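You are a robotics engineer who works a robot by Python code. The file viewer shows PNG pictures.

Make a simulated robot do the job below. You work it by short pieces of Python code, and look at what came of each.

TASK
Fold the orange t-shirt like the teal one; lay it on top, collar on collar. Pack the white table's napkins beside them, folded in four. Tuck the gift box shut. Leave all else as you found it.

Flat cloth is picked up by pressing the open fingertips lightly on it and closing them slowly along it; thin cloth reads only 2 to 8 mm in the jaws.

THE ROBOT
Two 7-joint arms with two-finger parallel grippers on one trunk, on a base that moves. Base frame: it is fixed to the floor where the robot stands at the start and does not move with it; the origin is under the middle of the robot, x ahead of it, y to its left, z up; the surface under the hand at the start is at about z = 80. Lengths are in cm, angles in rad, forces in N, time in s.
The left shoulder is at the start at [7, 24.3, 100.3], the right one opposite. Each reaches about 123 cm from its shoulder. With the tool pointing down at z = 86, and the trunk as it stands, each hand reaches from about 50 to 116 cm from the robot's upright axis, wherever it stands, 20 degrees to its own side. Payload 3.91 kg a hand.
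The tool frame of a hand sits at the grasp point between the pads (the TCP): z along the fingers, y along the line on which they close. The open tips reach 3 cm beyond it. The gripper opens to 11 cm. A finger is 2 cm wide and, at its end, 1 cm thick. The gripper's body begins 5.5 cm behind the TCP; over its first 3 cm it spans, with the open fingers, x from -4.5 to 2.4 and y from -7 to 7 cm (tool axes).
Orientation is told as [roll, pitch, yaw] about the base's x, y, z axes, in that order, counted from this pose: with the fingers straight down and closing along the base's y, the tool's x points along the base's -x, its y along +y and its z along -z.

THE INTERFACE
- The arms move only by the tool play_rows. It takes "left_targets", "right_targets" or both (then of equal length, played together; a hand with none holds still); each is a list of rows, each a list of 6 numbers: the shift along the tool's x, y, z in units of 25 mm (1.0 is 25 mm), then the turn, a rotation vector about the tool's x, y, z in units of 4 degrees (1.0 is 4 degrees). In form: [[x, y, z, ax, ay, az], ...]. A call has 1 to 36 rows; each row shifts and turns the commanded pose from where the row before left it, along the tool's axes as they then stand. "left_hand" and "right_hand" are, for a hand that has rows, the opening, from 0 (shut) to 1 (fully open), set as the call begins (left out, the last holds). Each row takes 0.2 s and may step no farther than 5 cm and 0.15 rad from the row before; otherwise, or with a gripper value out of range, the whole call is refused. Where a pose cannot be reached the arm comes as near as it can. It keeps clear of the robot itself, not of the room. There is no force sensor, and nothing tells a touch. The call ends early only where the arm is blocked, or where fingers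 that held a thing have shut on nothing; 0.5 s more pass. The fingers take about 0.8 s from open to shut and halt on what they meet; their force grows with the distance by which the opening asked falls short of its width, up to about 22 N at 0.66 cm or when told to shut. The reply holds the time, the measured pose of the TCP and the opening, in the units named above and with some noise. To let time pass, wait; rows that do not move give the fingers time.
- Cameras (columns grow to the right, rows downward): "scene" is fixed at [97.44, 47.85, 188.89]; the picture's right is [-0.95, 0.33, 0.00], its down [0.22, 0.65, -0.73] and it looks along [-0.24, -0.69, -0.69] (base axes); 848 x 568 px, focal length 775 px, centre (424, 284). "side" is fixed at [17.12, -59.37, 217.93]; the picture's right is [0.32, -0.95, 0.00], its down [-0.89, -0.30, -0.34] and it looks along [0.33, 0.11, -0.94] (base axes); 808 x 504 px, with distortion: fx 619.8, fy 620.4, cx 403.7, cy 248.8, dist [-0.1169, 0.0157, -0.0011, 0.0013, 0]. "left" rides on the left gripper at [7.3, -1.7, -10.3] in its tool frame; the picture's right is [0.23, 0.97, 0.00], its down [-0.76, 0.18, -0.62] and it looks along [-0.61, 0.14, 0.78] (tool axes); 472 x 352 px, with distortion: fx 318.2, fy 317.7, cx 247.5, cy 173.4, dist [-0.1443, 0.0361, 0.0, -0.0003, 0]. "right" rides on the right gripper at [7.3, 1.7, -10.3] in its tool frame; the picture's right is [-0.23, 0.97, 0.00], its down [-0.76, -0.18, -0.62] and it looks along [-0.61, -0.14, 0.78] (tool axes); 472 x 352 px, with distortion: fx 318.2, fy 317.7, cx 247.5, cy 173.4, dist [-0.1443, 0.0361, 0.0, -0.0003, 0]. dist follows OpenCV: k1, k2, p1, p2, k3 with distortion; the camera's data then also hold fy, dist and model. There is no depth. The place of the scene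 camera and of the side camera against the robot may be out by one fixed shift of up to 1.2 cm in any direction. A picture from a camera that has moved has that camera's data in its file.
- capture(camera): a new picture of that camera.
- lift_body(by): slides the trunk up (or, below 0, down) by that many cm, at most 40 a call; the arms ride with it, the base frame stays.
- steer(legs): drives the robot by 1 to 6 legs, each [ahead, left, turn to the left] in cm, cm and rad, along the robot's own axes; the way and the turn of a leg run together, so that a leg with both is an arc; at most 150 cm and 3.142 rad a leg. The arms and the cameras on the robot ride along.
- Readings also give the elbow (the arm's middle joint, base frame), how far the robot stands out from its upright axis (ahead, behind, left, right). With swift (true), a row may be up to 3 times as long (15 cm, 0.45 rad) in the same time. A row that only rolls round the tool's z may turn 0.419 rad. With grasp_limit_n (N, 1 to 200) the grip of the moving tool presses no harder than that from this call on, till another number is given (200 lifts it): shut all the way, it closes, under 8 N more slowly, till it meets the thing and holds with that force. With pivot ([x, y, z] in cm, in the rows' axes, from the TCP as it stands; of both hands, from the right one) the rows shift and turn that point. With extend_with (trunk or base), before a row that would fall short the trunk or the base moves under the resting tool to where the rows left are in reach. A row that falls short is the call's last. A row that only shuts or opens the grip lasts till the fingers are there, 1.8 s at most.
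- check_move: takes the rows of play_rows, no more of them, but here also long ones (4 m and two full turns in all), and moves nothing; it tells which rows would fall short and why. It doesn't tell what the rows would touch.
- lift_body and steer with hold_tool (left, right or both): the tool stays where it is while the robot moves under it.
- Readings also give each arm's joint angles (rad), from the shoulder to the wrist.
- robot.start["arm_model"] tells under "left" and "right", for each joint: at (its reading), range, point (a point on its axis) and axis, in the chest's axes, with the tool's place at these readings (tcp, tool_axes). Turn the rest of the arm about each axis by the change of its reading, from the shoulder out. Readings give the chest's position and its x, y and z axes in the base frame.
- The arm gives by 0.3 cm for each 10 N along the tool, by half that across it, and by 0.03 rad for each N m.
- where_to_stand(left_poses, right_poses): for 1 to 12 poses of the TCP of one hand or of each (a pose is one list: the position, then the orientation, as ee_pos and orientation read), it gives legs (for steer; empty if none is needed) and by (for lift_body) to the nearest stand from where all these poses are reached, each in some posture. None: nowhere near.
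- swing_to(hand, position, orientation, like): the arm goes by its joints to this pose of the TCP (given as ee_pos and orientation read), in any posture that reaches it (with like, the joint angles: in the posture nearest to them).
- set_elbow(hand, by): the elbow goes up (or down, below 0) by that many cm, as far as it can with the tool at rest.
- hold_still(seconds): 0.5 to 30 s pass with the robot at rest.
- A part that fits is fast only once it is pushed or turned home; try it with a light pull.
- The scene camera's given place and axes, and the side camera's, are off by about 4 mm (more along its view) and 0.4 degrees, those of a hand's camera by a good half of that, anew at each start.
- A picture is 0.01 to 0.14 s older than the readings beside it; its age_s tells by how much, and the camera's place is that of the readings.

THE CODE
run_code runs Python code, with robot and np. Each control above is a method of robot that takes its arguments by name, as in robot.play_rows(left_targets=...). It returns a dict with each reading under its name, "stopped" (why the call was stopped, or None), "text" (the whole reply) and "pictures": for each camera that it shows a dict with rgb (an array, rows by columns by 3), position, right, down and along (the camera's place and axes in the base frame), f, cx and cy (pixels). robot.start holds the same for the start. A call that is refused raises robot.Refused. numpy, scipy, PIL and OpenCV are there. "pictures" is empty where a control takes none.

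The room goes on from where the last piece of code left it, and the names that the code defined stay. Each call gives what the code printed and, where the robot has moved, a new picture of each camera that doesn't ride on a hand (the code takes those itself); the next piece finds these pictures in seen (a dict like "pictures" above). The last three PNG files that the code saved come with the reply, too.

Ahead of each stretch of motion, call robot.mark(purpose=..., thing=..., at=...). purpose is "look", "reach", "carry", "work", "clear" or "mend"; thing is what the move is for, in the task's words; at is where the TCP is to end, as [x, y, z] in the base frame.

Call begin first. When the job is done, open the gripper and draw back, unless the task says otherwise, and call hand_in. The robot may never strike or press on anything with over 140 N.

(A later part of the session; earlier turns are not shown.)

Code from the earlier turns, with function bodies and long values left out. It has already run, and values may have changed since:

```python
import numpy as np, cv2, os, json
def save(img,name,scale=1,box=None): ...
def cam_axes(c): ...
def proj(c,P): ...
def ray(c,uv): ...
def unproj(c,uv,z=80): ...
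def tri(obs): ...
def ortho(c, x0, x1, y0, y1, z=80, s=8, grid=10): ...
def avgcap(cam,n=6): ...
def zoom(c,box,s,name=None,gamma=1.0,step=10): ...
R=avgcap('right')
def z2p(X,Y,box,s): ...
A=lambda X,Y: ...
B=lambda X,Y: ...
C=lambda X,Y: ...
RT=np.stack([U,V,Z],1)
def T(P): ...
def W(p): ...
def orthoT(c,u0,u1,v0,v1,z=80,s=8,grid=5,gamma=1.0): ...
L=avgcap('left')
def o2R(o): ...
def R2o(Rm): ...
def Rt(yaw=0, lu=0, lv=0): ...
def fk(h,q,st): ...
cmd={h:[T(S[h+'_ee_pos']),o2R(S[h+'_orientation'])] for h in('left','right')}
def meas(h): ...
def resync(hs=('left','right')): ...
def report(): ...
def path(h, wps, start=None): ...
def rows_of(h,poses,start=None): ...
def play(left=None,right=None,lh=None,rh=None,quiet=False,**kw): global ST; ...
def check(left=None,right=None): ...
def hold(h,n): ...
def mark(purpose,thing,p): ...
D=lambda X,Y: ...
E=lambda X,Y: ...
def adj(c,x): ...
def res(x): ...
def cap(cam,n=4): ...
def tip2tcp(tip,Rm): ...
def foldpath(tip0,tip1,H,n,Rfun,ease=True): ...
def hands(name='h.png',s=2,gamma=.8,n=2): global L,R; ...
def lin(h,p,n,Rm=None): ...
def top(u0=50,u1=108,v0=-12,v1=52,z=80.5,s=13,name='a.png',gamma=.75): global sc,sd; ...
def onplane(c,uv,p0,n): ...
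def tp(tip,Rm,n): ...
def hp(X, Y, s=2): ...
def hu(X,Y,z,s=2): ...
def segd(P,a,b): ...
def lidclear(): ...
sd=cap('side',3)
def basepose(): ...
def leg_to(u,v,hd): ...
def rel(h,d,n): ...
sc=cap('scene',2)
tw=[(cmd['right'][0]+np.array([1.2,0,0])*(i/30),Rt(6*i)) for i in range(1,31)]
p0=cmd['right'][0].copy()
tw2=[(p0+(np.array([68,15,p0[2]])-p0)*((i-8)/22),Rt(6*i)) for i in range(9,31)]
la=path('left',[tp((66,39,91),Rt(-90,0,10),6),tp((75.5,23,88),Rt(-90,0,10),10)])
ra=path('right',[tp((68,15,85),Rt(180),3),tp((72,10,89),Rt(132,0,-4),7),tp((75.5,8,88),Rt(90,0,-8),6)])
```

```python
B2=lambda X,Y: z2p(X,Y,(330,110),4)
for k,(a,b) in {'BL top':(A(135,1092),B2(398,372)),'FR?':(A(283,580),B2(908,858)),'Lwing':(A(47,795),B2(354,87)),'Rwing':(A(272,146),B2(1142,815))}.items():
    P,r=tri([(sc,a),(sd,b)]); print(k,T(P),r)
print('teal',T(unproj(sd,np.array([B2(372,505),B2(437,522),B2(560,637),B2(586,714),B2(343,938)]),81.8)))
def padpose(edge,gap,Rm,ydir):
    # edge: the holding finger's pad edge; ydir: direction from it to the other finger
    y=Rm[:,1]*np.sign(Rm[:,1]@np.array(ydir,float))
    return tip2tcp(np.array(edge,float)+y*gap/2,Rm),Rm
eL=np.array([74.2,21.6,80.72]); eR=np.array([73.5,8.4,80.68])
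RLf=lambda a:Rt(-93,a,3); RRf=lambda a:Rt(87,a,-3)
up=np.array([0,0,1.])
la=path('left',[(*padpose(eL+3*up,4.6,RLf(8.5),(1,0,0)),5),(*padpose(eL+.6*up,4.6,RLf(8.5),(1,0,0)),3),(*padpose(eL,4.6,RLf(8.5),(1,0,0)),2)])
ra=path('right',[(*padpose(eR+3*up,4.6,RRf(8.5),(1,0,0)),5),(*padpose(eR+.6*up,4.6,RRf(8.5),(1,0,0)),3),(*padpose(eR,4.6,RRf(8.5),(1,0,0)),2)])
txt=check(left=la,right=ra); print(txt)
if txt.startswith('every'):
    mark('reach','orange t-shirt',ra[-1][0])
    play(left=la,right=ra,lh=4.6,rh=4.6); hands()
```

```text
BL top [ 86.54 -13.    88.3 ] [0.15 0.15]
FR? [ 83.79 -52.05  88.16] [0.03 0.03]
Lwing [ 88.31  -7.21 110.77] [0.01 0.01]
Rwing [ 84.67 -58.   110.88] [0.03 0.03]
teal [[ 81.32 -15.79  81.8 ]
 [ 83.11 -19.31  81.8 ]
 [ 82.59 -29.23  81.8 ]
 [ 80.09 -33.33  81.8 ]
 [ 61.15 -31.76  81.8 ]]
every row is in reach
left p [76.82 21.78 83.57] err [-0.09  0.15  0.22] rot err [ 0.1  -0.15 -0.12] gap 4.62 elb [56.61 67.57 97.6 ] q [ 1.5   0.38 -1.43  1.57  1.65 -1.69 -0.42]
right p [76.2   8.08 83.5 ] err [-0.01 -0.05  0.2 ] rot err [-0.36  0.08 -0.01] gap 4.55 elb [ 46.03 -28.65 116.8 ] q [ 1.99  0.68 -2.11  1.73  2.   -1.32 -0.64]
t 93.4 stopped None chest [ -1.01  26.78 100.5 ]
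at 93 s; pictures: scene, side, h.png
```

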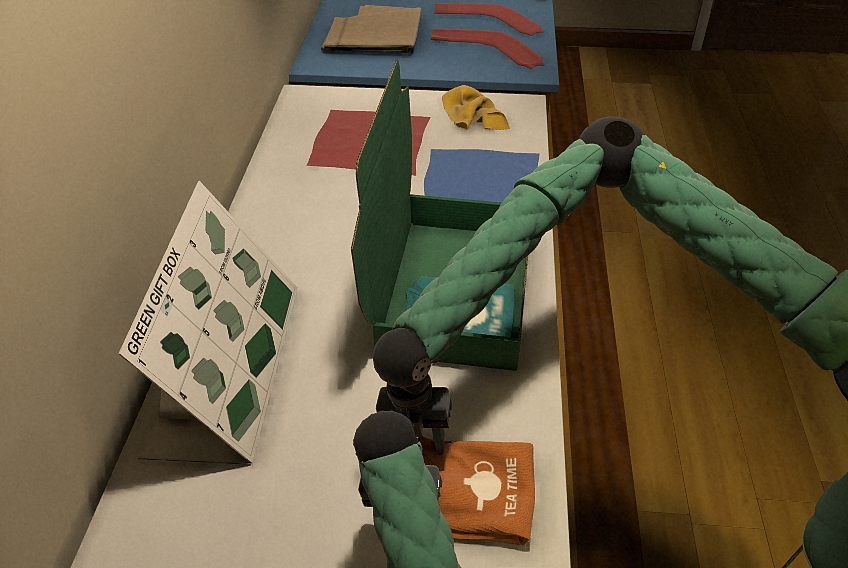

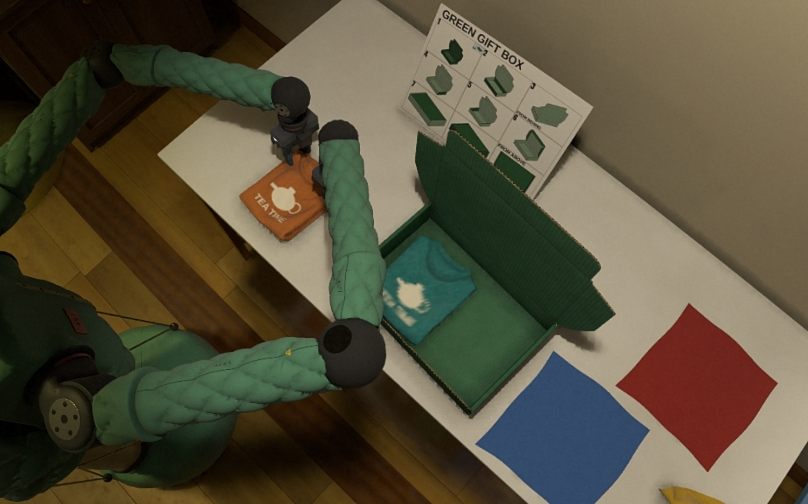

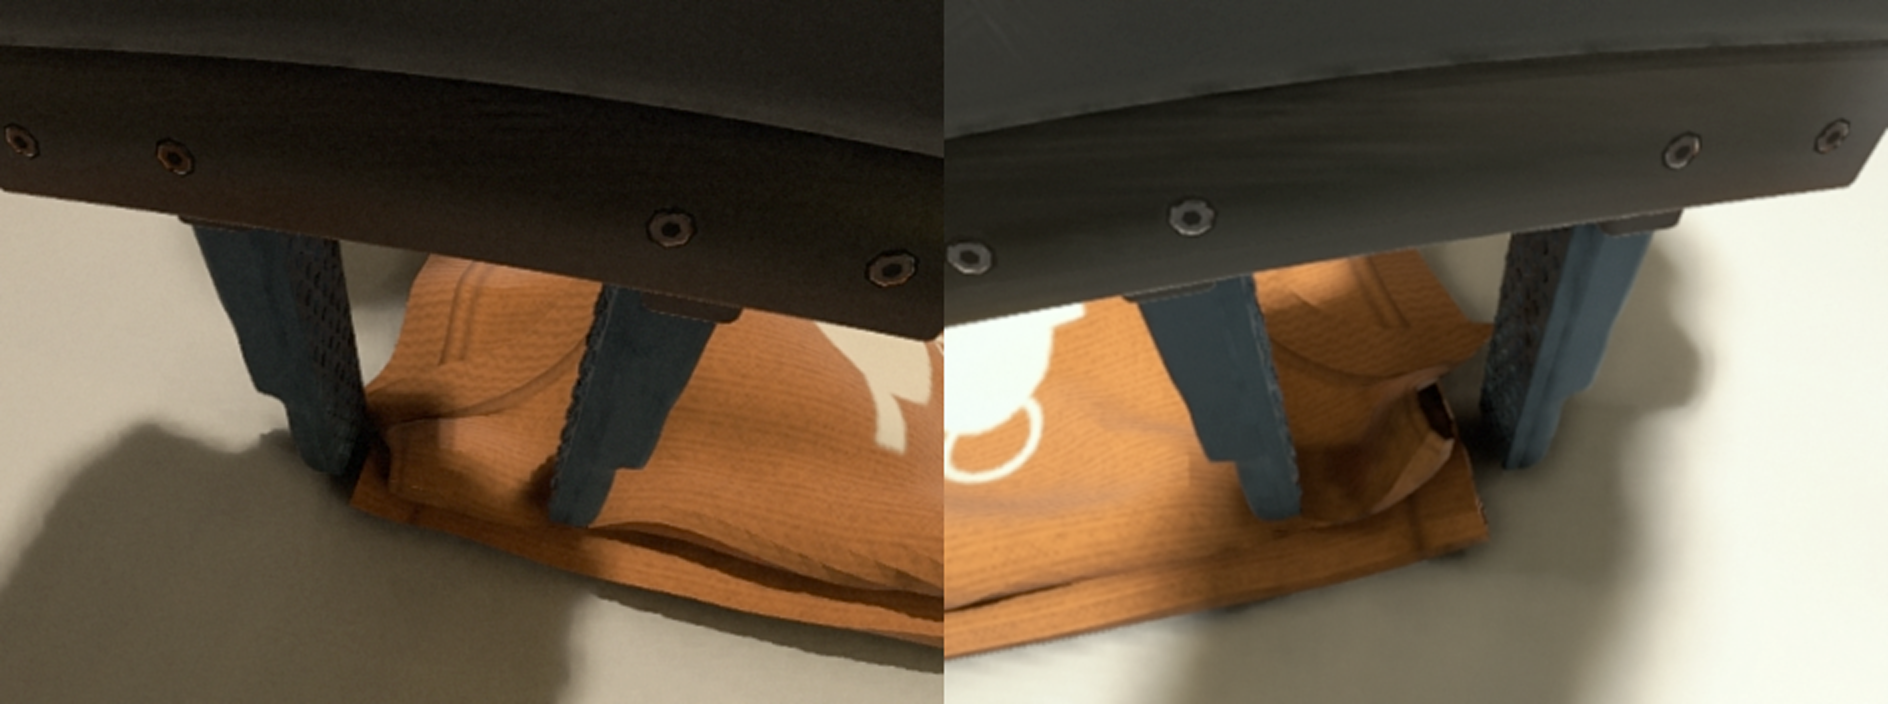

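```python
gs=np.r_[np.linspace(4.3,1.6,10),1.5,1.5,1.5]
an=[min(np.degrees(np.arcsin(.72/g)),17) for g in gs]
la=[padpose(eL,g,RLf(a),(1,0,0)) for g,a in zip(gs,an)]; ra=[padpose(eR,g,RRf(a),(1,0,0)) for g,a in zip(gs,an)]
play(left=la,right=ra,lh=0,rh=0,grasp_limit_n=7)
hands()
```

```text
left p [75.72 21.82 83.52] err [-0.07  0.11  0.15] rot err [ 0.11  0.05 -0.17] gap 1.62 elb [56.8  66.66 96.4 ] q [ 1.48  0.36 -1.4   1.52  1.77 -1.77 -0.43]
right p [75.09  8.12 83.46] err [-0.   -0.09  0.14] rot err [-0.36 -0.1  -0.01] gap 1.68 elb [ 46.79 -27.88 116.2 ] q [ 1.97  0.66 -2.1   1.69  2.12 -1.42 -0.68]
t 96.5 stopped None chest [ -1.    26.78 100.38]
at 97 s; pictures: scene, side, h.png
```

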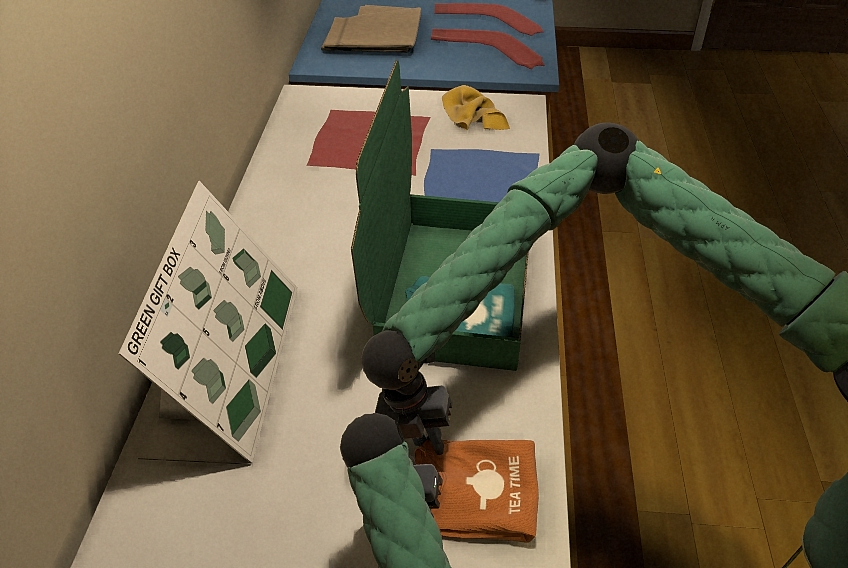

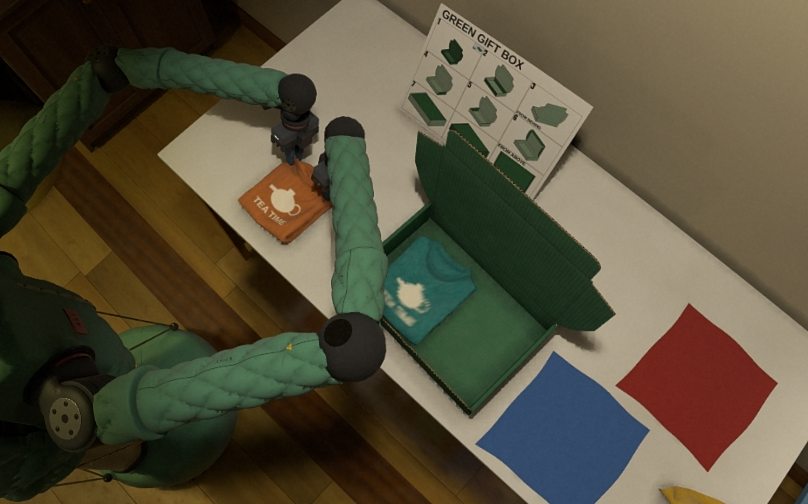

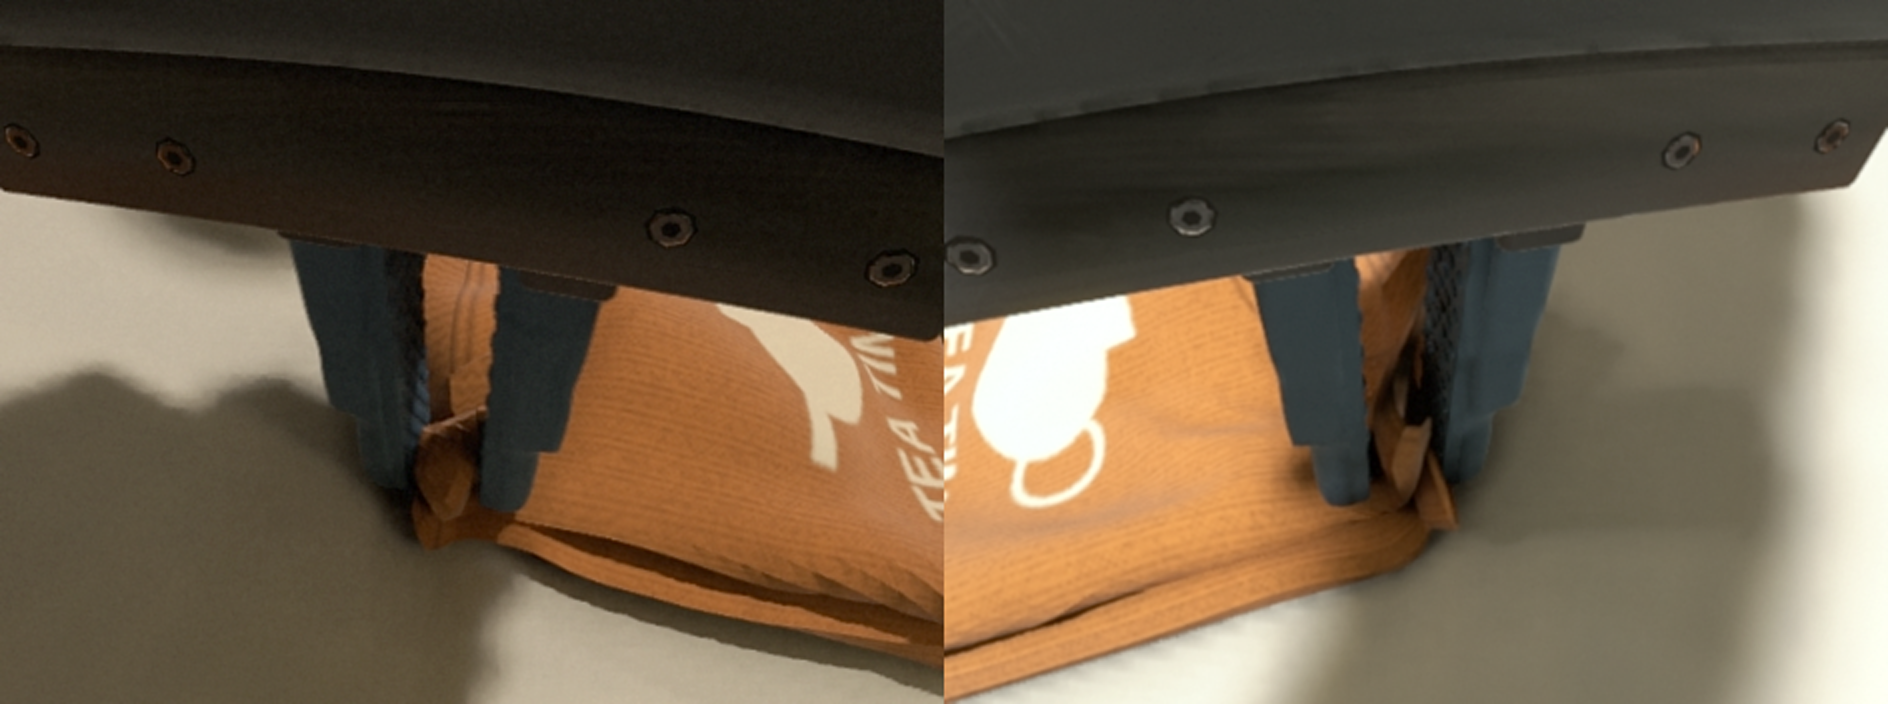

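```python
play(left=hold('left',3),right=hold('right',3),lh=0,rh=0,grasp_limit_n=22)
def tipof(h): return cmd[h][0]+3*cmd[h][1][:,2]
tL,tR=tipof('left'),tipof('right'); print(tL,tR)
d=np.array([-1.5,0,6.5])
mark('carry','orange t-shirt',(78,-24,86))
play(left=path('left',[tp(tL+d,RLf(10),6)]),right=path('right',[tp(tR+d,RRf(10),6)]))
hands(); sc=cap('scene',2); zoom(sc,(330,380,580,568),5,'a.png',.7); sd=cap('side',2); zoom(sd,(220,80,400,260),5,'b.png',.7);
```

```text
left p [75.73 21.82 83.53] err [-0.06  0.11  0.16] rot err [ 0.12  0.22 -0.06] gap 0.73 elb [56.8  66.66 96.4 ] q [ 1.48  0.36 -1.4   1.52  1.77 -1.77 -0.43]
right p [75.1   8.13 83.52] err [ 0.   -0.08  0.2 ] rot err [ 0.06  0.33 -0.05] gap 0.76 elb [ 46.83 -27.97 116.  ] q [ 1.97  0.66 -2.09  1.68  2.13 -1.43 -0.68]
t 100.1 stopped None chest [ -1.05  26.8  100.39]
[74.92 21.56 80.5 ] [74.22  8.37 80.46]
left p [73.84 21.83 89.99] err [-0.09  0.12  0.04] rot err [ 0.   -0.04 -0.3 ] gap 0.69 elb [ 56.46  68.16 100.3 ] q [ 1.55  0.39 -1.38  1.63  1.74 -1.76 -0.36]
right p [73.19  8.13 89.94] err [-0.05 -0.08  0.03] rot err [-0.15  0.29  0.14] gap 0.63 elb [ 43.65 -29.93 119.9 ] q [ 2.08  0.7  -2.08  1.78  2.08 -1.4  -0.62]
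t 101.8 stopped None chest [ -1.    26.78 100.46]
at 104 s; pictures: scene, side, h.png, a.png, b.png
```

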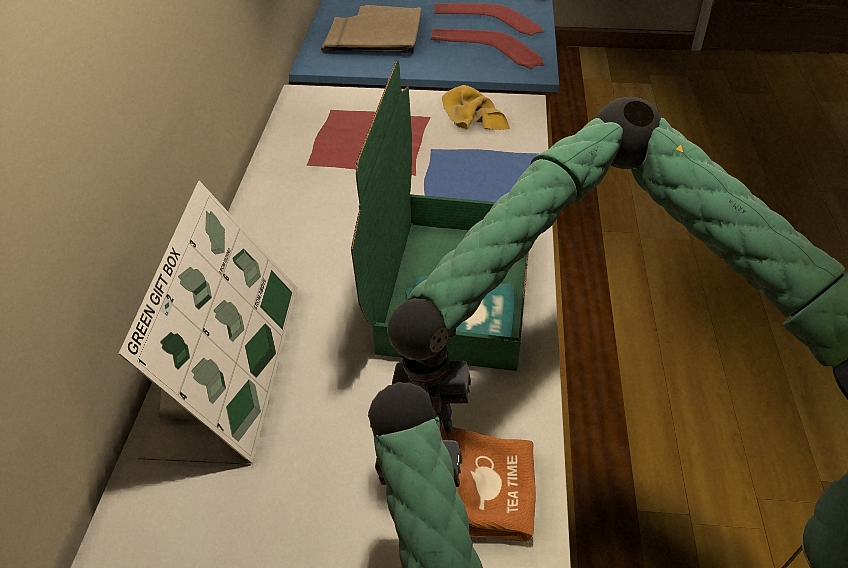

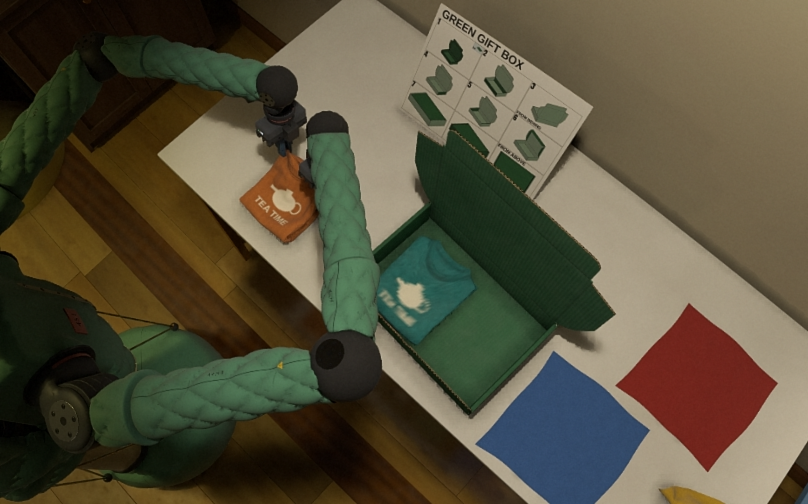

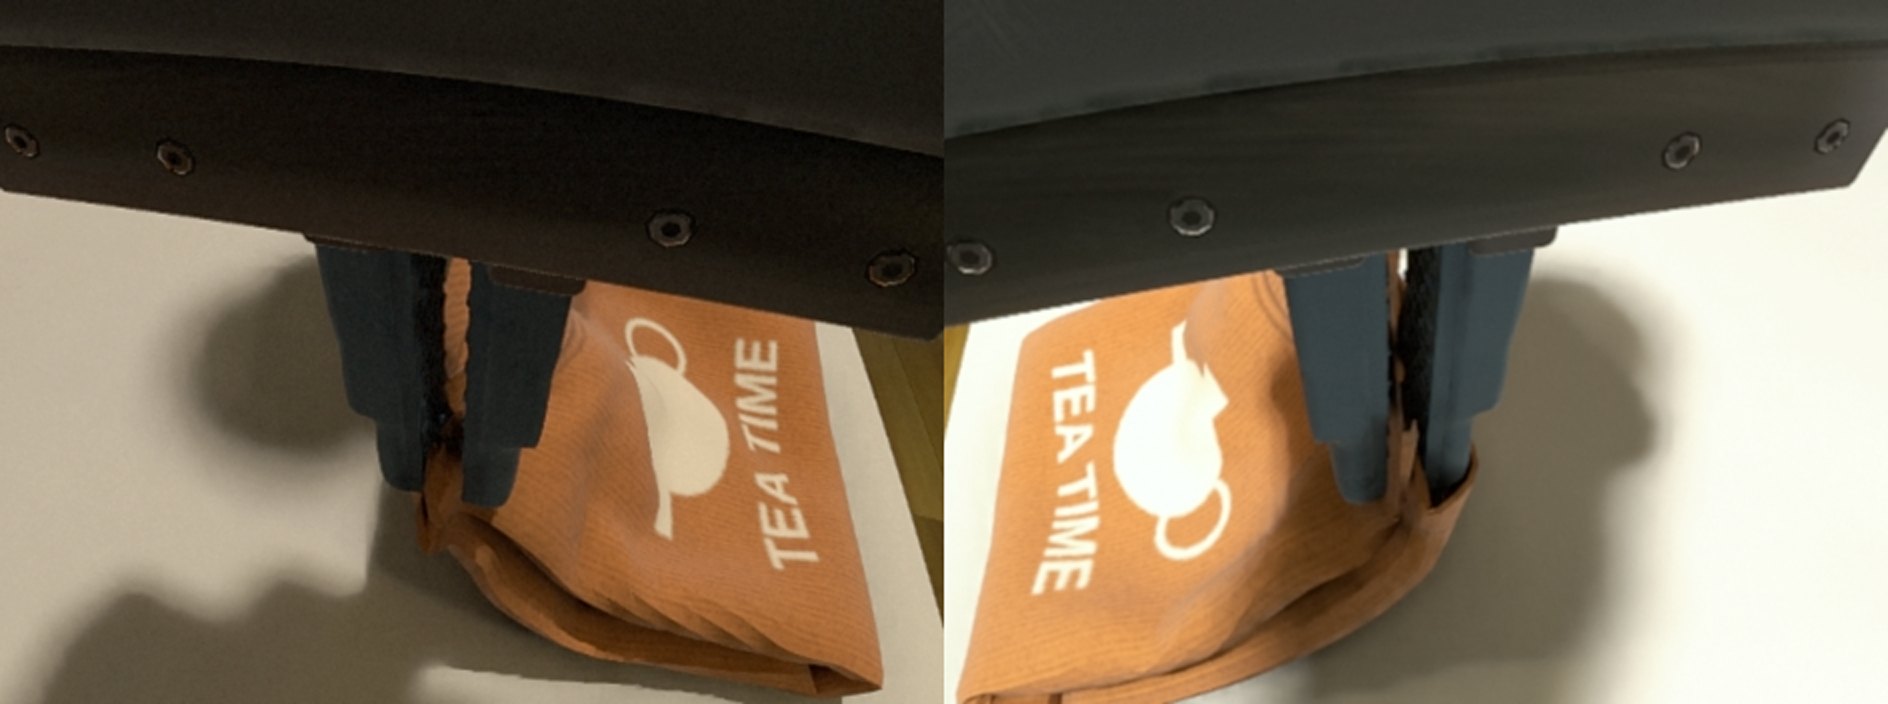

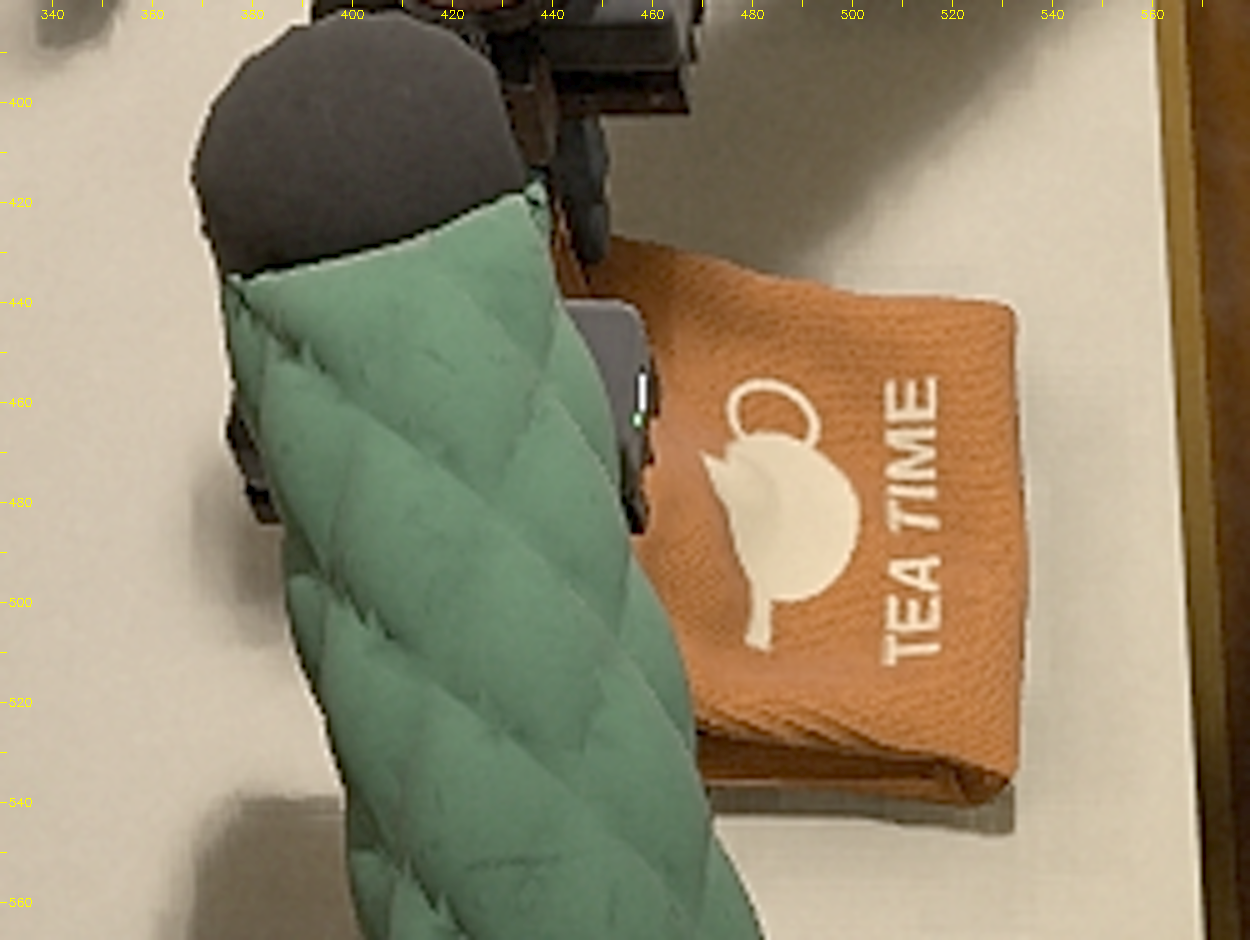

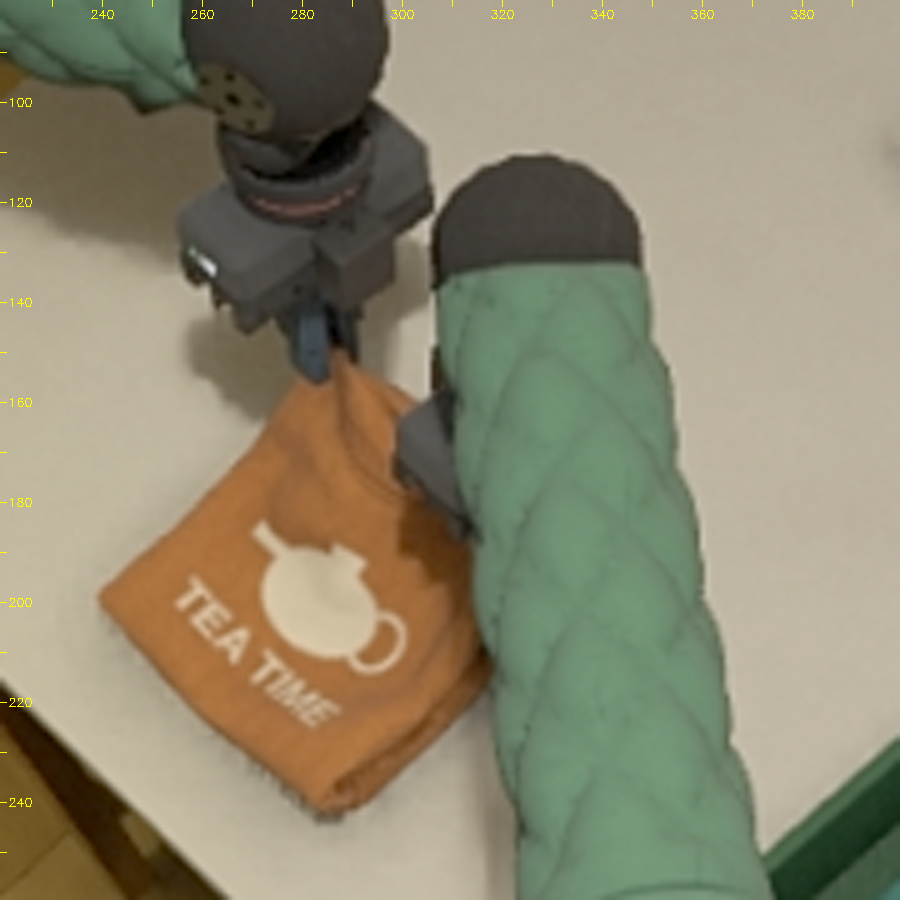

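```python
d1=np.array([-5.5,0,14]); d2=np.array([-8.5,0,22]); d3=np.array([-9,0,29.5])
la=path('left',[tp(tL+d1,RLf(4),5),tp(tL+d2,RLf(0),5),tp(tL+d3,RLf(0),5)])
ra=path('right',[tp(tR+d1,RRf(4),5),tp(tR+d2,RRf(0),5),tp(tR+d3,RRf(0),5)])
print(check(left=la,right=ra))
play(left=la,right=ra)
hands(); sc=cap('scene',2); zoom(sc,(380,330,630,568),5,'a.png',.7); sd=cap('side',2); zoom(sd,(180,60,380,260),5,'b.png',.7);
```

```text
every row is in reach
left p [ 65.9   21.81 113.1 ] err [-0.02  0.1   0.1 ] rot err [ 0.08  0.15 -0.29] gap 0.66 elb [ 52.98  69.34 117.9 ] q [ 1.9   0.41 -1.36  1.72  1.94 -1.79 -0.23]
right p [ 65.19   8.25 113.02] err [-0.02  0.04  0.07] rot err [-0.41  0.15  0.32] gap 0.63 elb [ 34.57 -32.66 129.  ] q [ 2.37  0.77 -1.96  1.88  2.17 -1.56 -0.52]
t 107.3 stopped None chest [ -1.13  26.76 100.4 ]
at 108 s; pictures: scene, side, h.png, a.png, b.png
```

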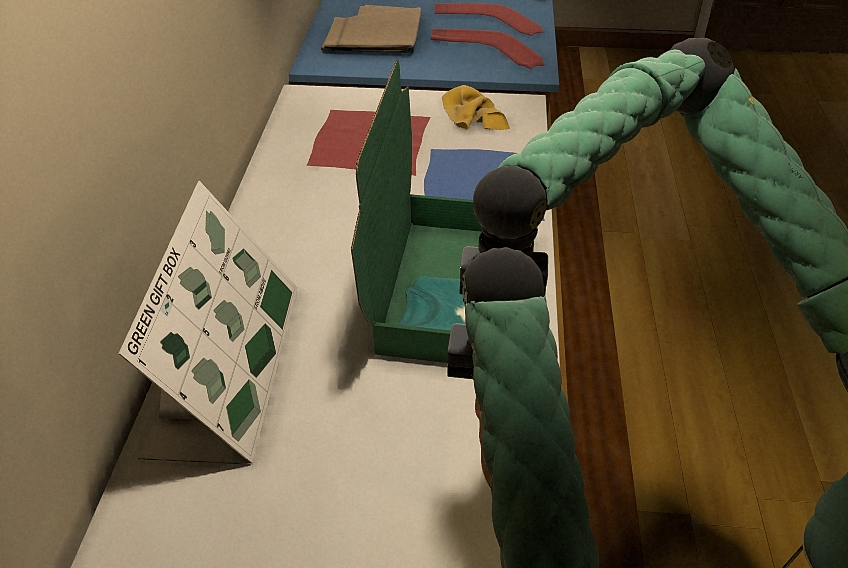

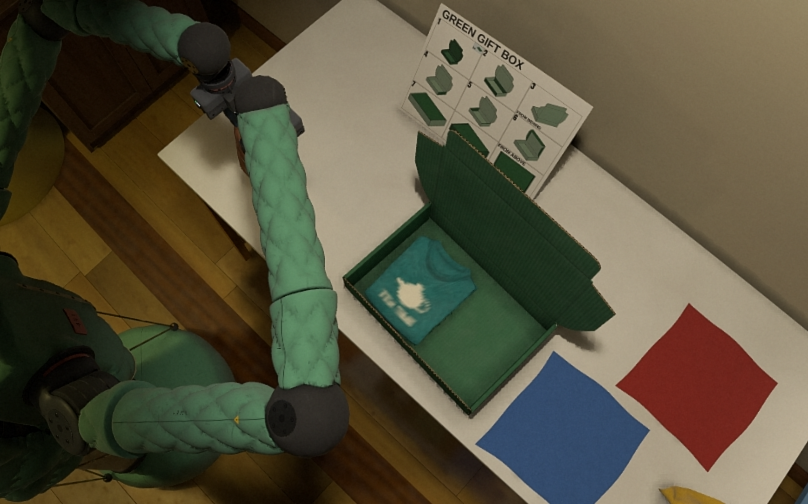

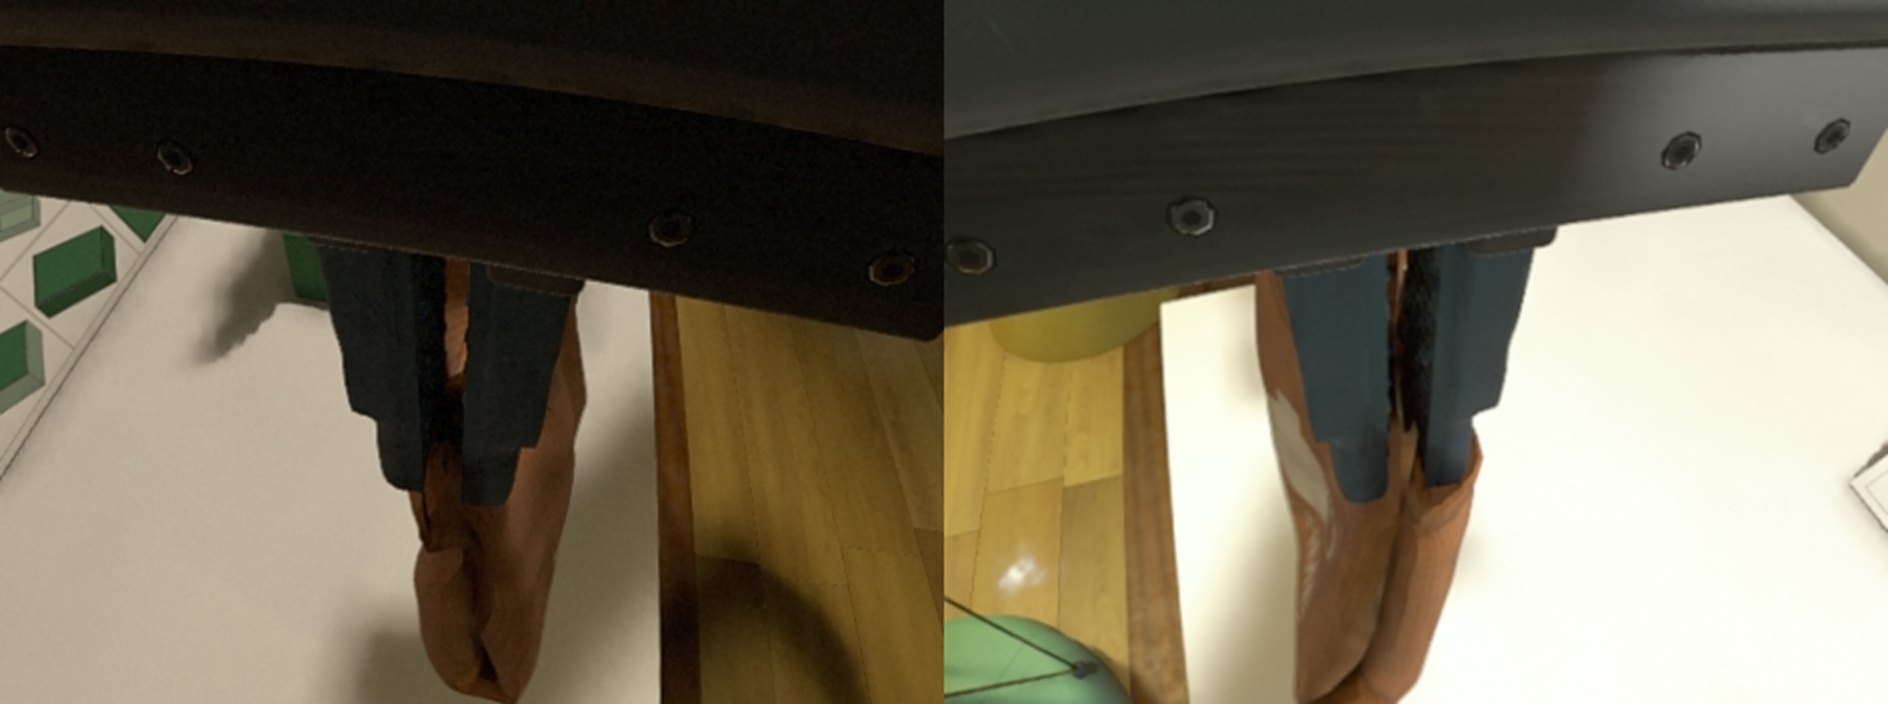

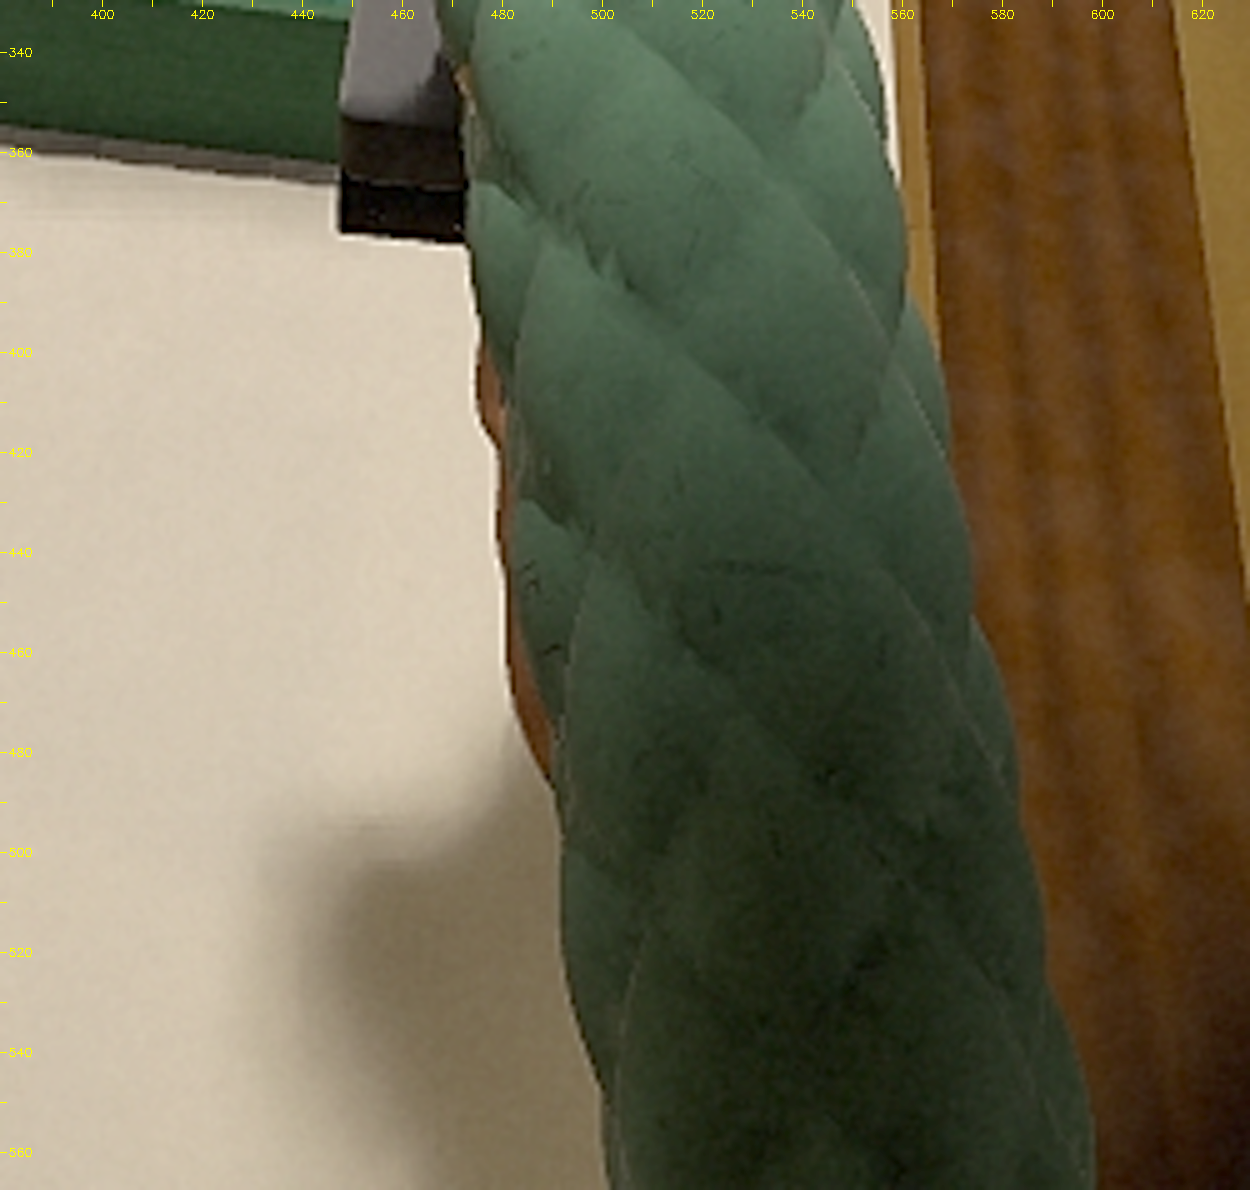

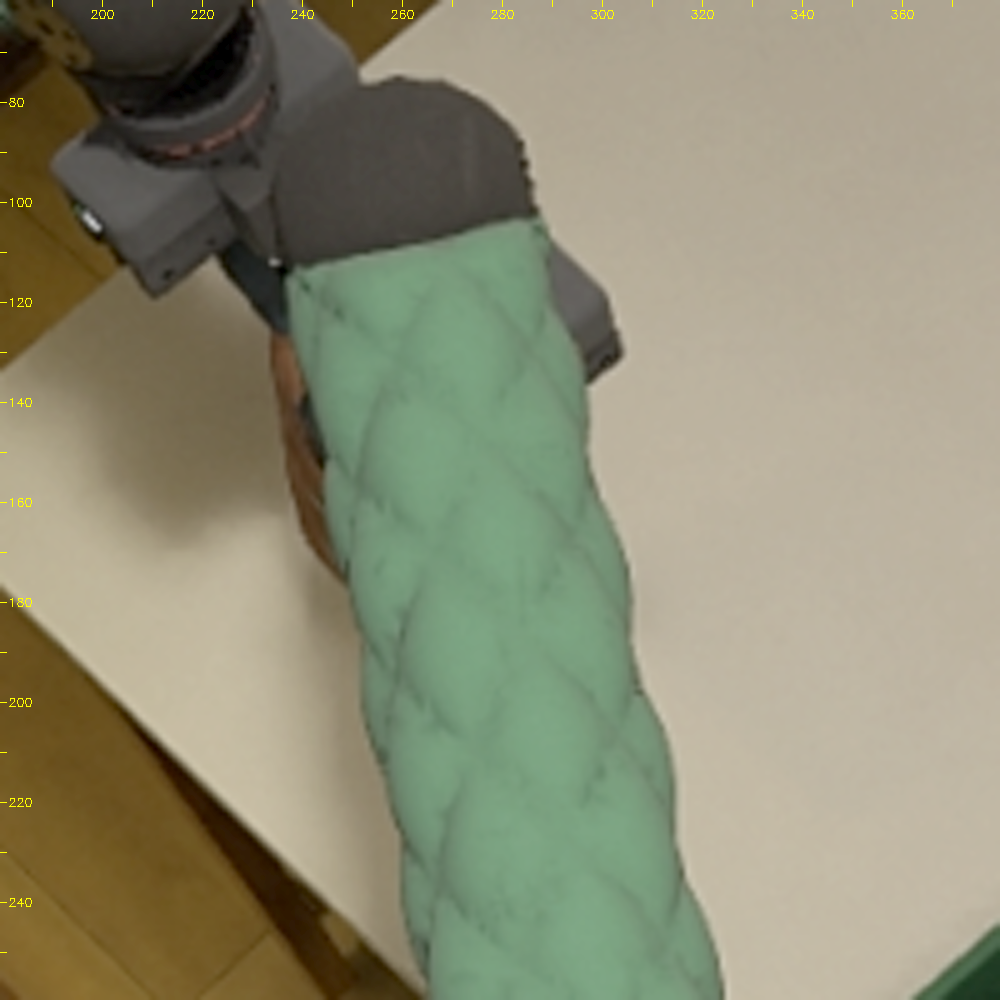

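```python
u0,v0,h0=basepose()
mark('carry','orange t-shirt',(65.5,-23.6,113))
ST=robot.steer(legs=[leg_to(u0,v0-38.6,0)]); print(ST['stopped'],basepose()); resync(); report()
hands(); 
```

```text
None (np.float64(-2.083925623463667), np.float64(-11.742829897255243), np.float64(0.007879020478639143))
left p [ 66.06 -16.35 113.03] err [0. 0. 0.] rot err [0. 0. 0.] gap 0.66 elb [ 52.78  31.16 117.9 ] q [ 1.9   0.41 -1.37  1.72  1.94 -1.79 -0.23]
right p [ 65.48 -30.   112.9 ] err [0. 0. 0.] rot err [0. 0. 0.] gap 0.63 elb [ 34.95 -71.13 128.9 ] q [ 2.37  0.78 -1.96  1.88  2.17 -1.56 -0.52]
t 111.0 stopped None chest [ -0.99 -11.88 100.4 ]
at 111 s; pictures: scene, side, h.png
```

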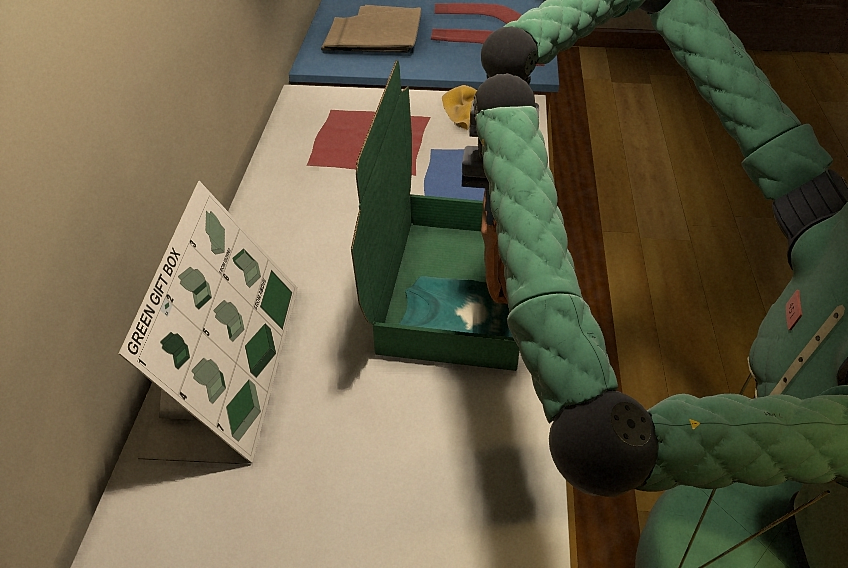

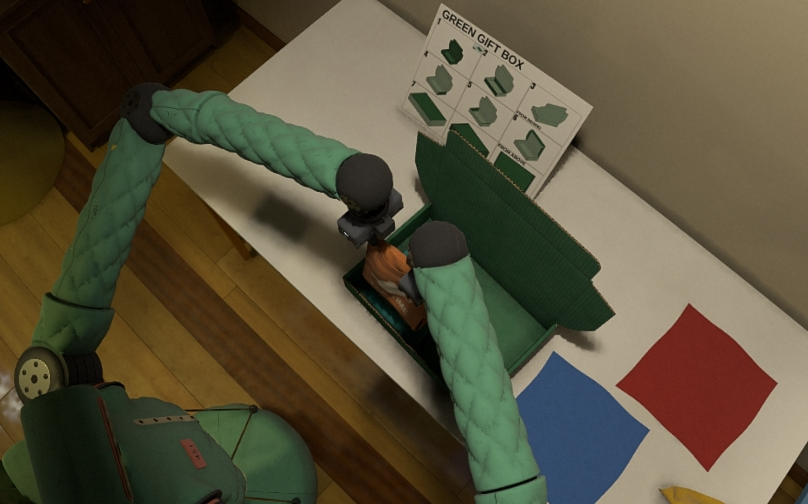

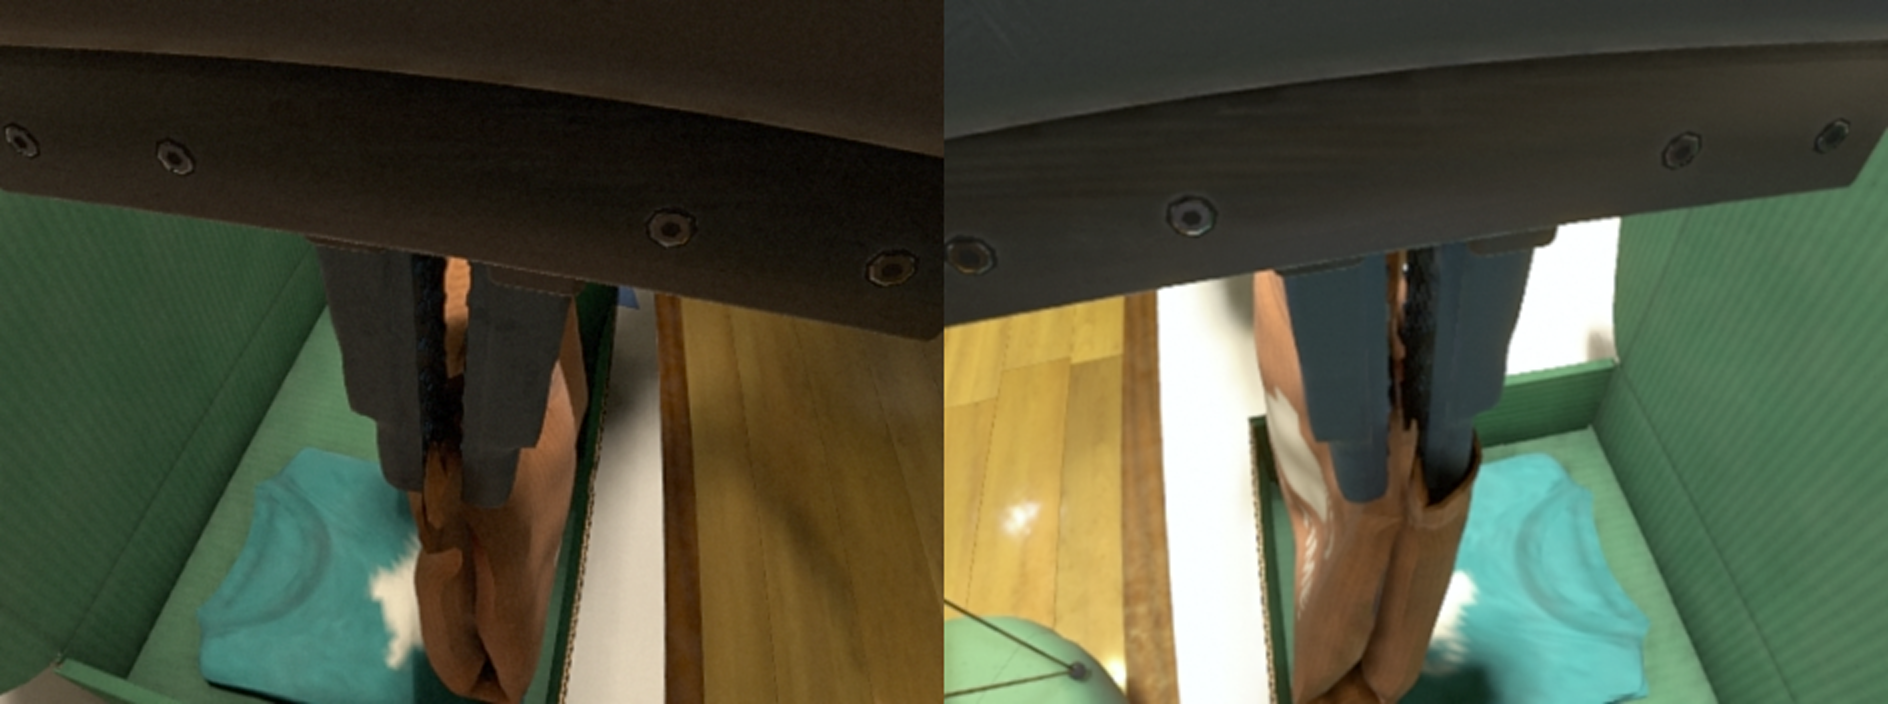

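```python
def ht(a,b):
    P,r=tri([hp(*a),hp(*b)]); return T(P),r
print('L tip',ht((199,611),(1592,493)),'R tip',ht((257,487),(1648,629)))
print('L sh',ht((203,679),(1548,455)),'R sh',ht((303,449),(1647,695)))
print('BL top',ht((60,660),(1615,360)),'BL floor',hu(1592,427,80.3),'back floor',hu(328,308,80.3),hu(130,675,80.3),hu(1715,700,80.3))
print('front top',hu(1253,420,88.1),hu(1275,700,88.1),hu(559,700,88.1),hu(617,300,88.1))
print('teapot lid',ht((372,582),(1465,575)))
```

```text
L tip (array([ 83.5 , -19.27,  80.85]), array([0.2, 0.2])) R tip (array([ 83.13, -29.55,  80.04]), array([0.03, 0.03]))
L sh (array([ 81.64, -15.18,  80.76]), array([0.28, 0.28])) R sh (array([ 80.72, -33.41,  80.43]), array([0.17, 0.17]))
BL top (array([ 86.82, -12.97,  88.05]), array([0.12, 0.12])) BL floor [ 86.77 -13.45  80.3 ] back floor [ 83.39 -49.22  80.3 ] [ 86.37 -14.3   80.3 ] [ 85.02 -35.12  80.3 ]
front top [ 60.76 -11.07  88.1 ] [ 59.35 -29.    88.1 ] [ 60.13 -16.5   88.1 ] [ 57.57 -46.97  88.1 ]
teapot lid (array([ 72.1 , -23.1 ,  82.37]), array([0.01, 0.01]))
at 111 s; pictures: none, as the robot has not moved
```

```python
half=(tipof('left')-tipof('right'))/2; half[2]=0; print(half)
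half=np.array([.40,6.62,0])
def pairpath(pts,FL,FR):
    return (path('left',[tp(np.array(c)+half,FL(a),n) for c,a,n in pts]),path('right',[tp(np.array(c)-half,FR(a),n) for c,a,n in pts]))
RLf=lambda a:Rt(-93.5,a,3); RRf=lambda a:Rt(86.5,a,-3)
la,ra=pairpath([((63.6,-23.5,104),0,4),((64.6,-23.6,100.2),2,3),((69,-23.9,97.2),3,4),((73.4,-24.2,93),2,4),((76.8,-24.4,88),-3,4),((78.5,-24.5,83.8),-7,4)],RLf,RRf)
print(check(left=la,right=ra))
mark('carry','orange t-shirt',(78.2,-24.5,86.8))
play(left=la[:11],right=ra[:11]); hands()
```

```text
[0.28 6.67 0.  ]
every row is in reach
left p [ 69.56 -17.06 100.1 ] err [ 0.01  0.06 -0.09] rot err [ 0.2  -0.02  0.14] gap 0.66 elb [ 54.8   31.08 110.8 ] q [ 1.77  0.41 -1.45  1.73  1.83 -1.7  -0.28]
right p [ 68.77 -30.52 100.19] err [ 0.01  0.16 -0.  ] rot err [-0.11  0.04 -0.14] gap 0.63 elb [ 38.79 -71.39 123.9 ] q [ 2.22  0.78 -2.03  1.9   2.07 -1.44 -0.52]
t 114.5 stopped None chest [ -0.93 -11.8  100.39]
at 115 s; pictures: scene, side, h.png
```

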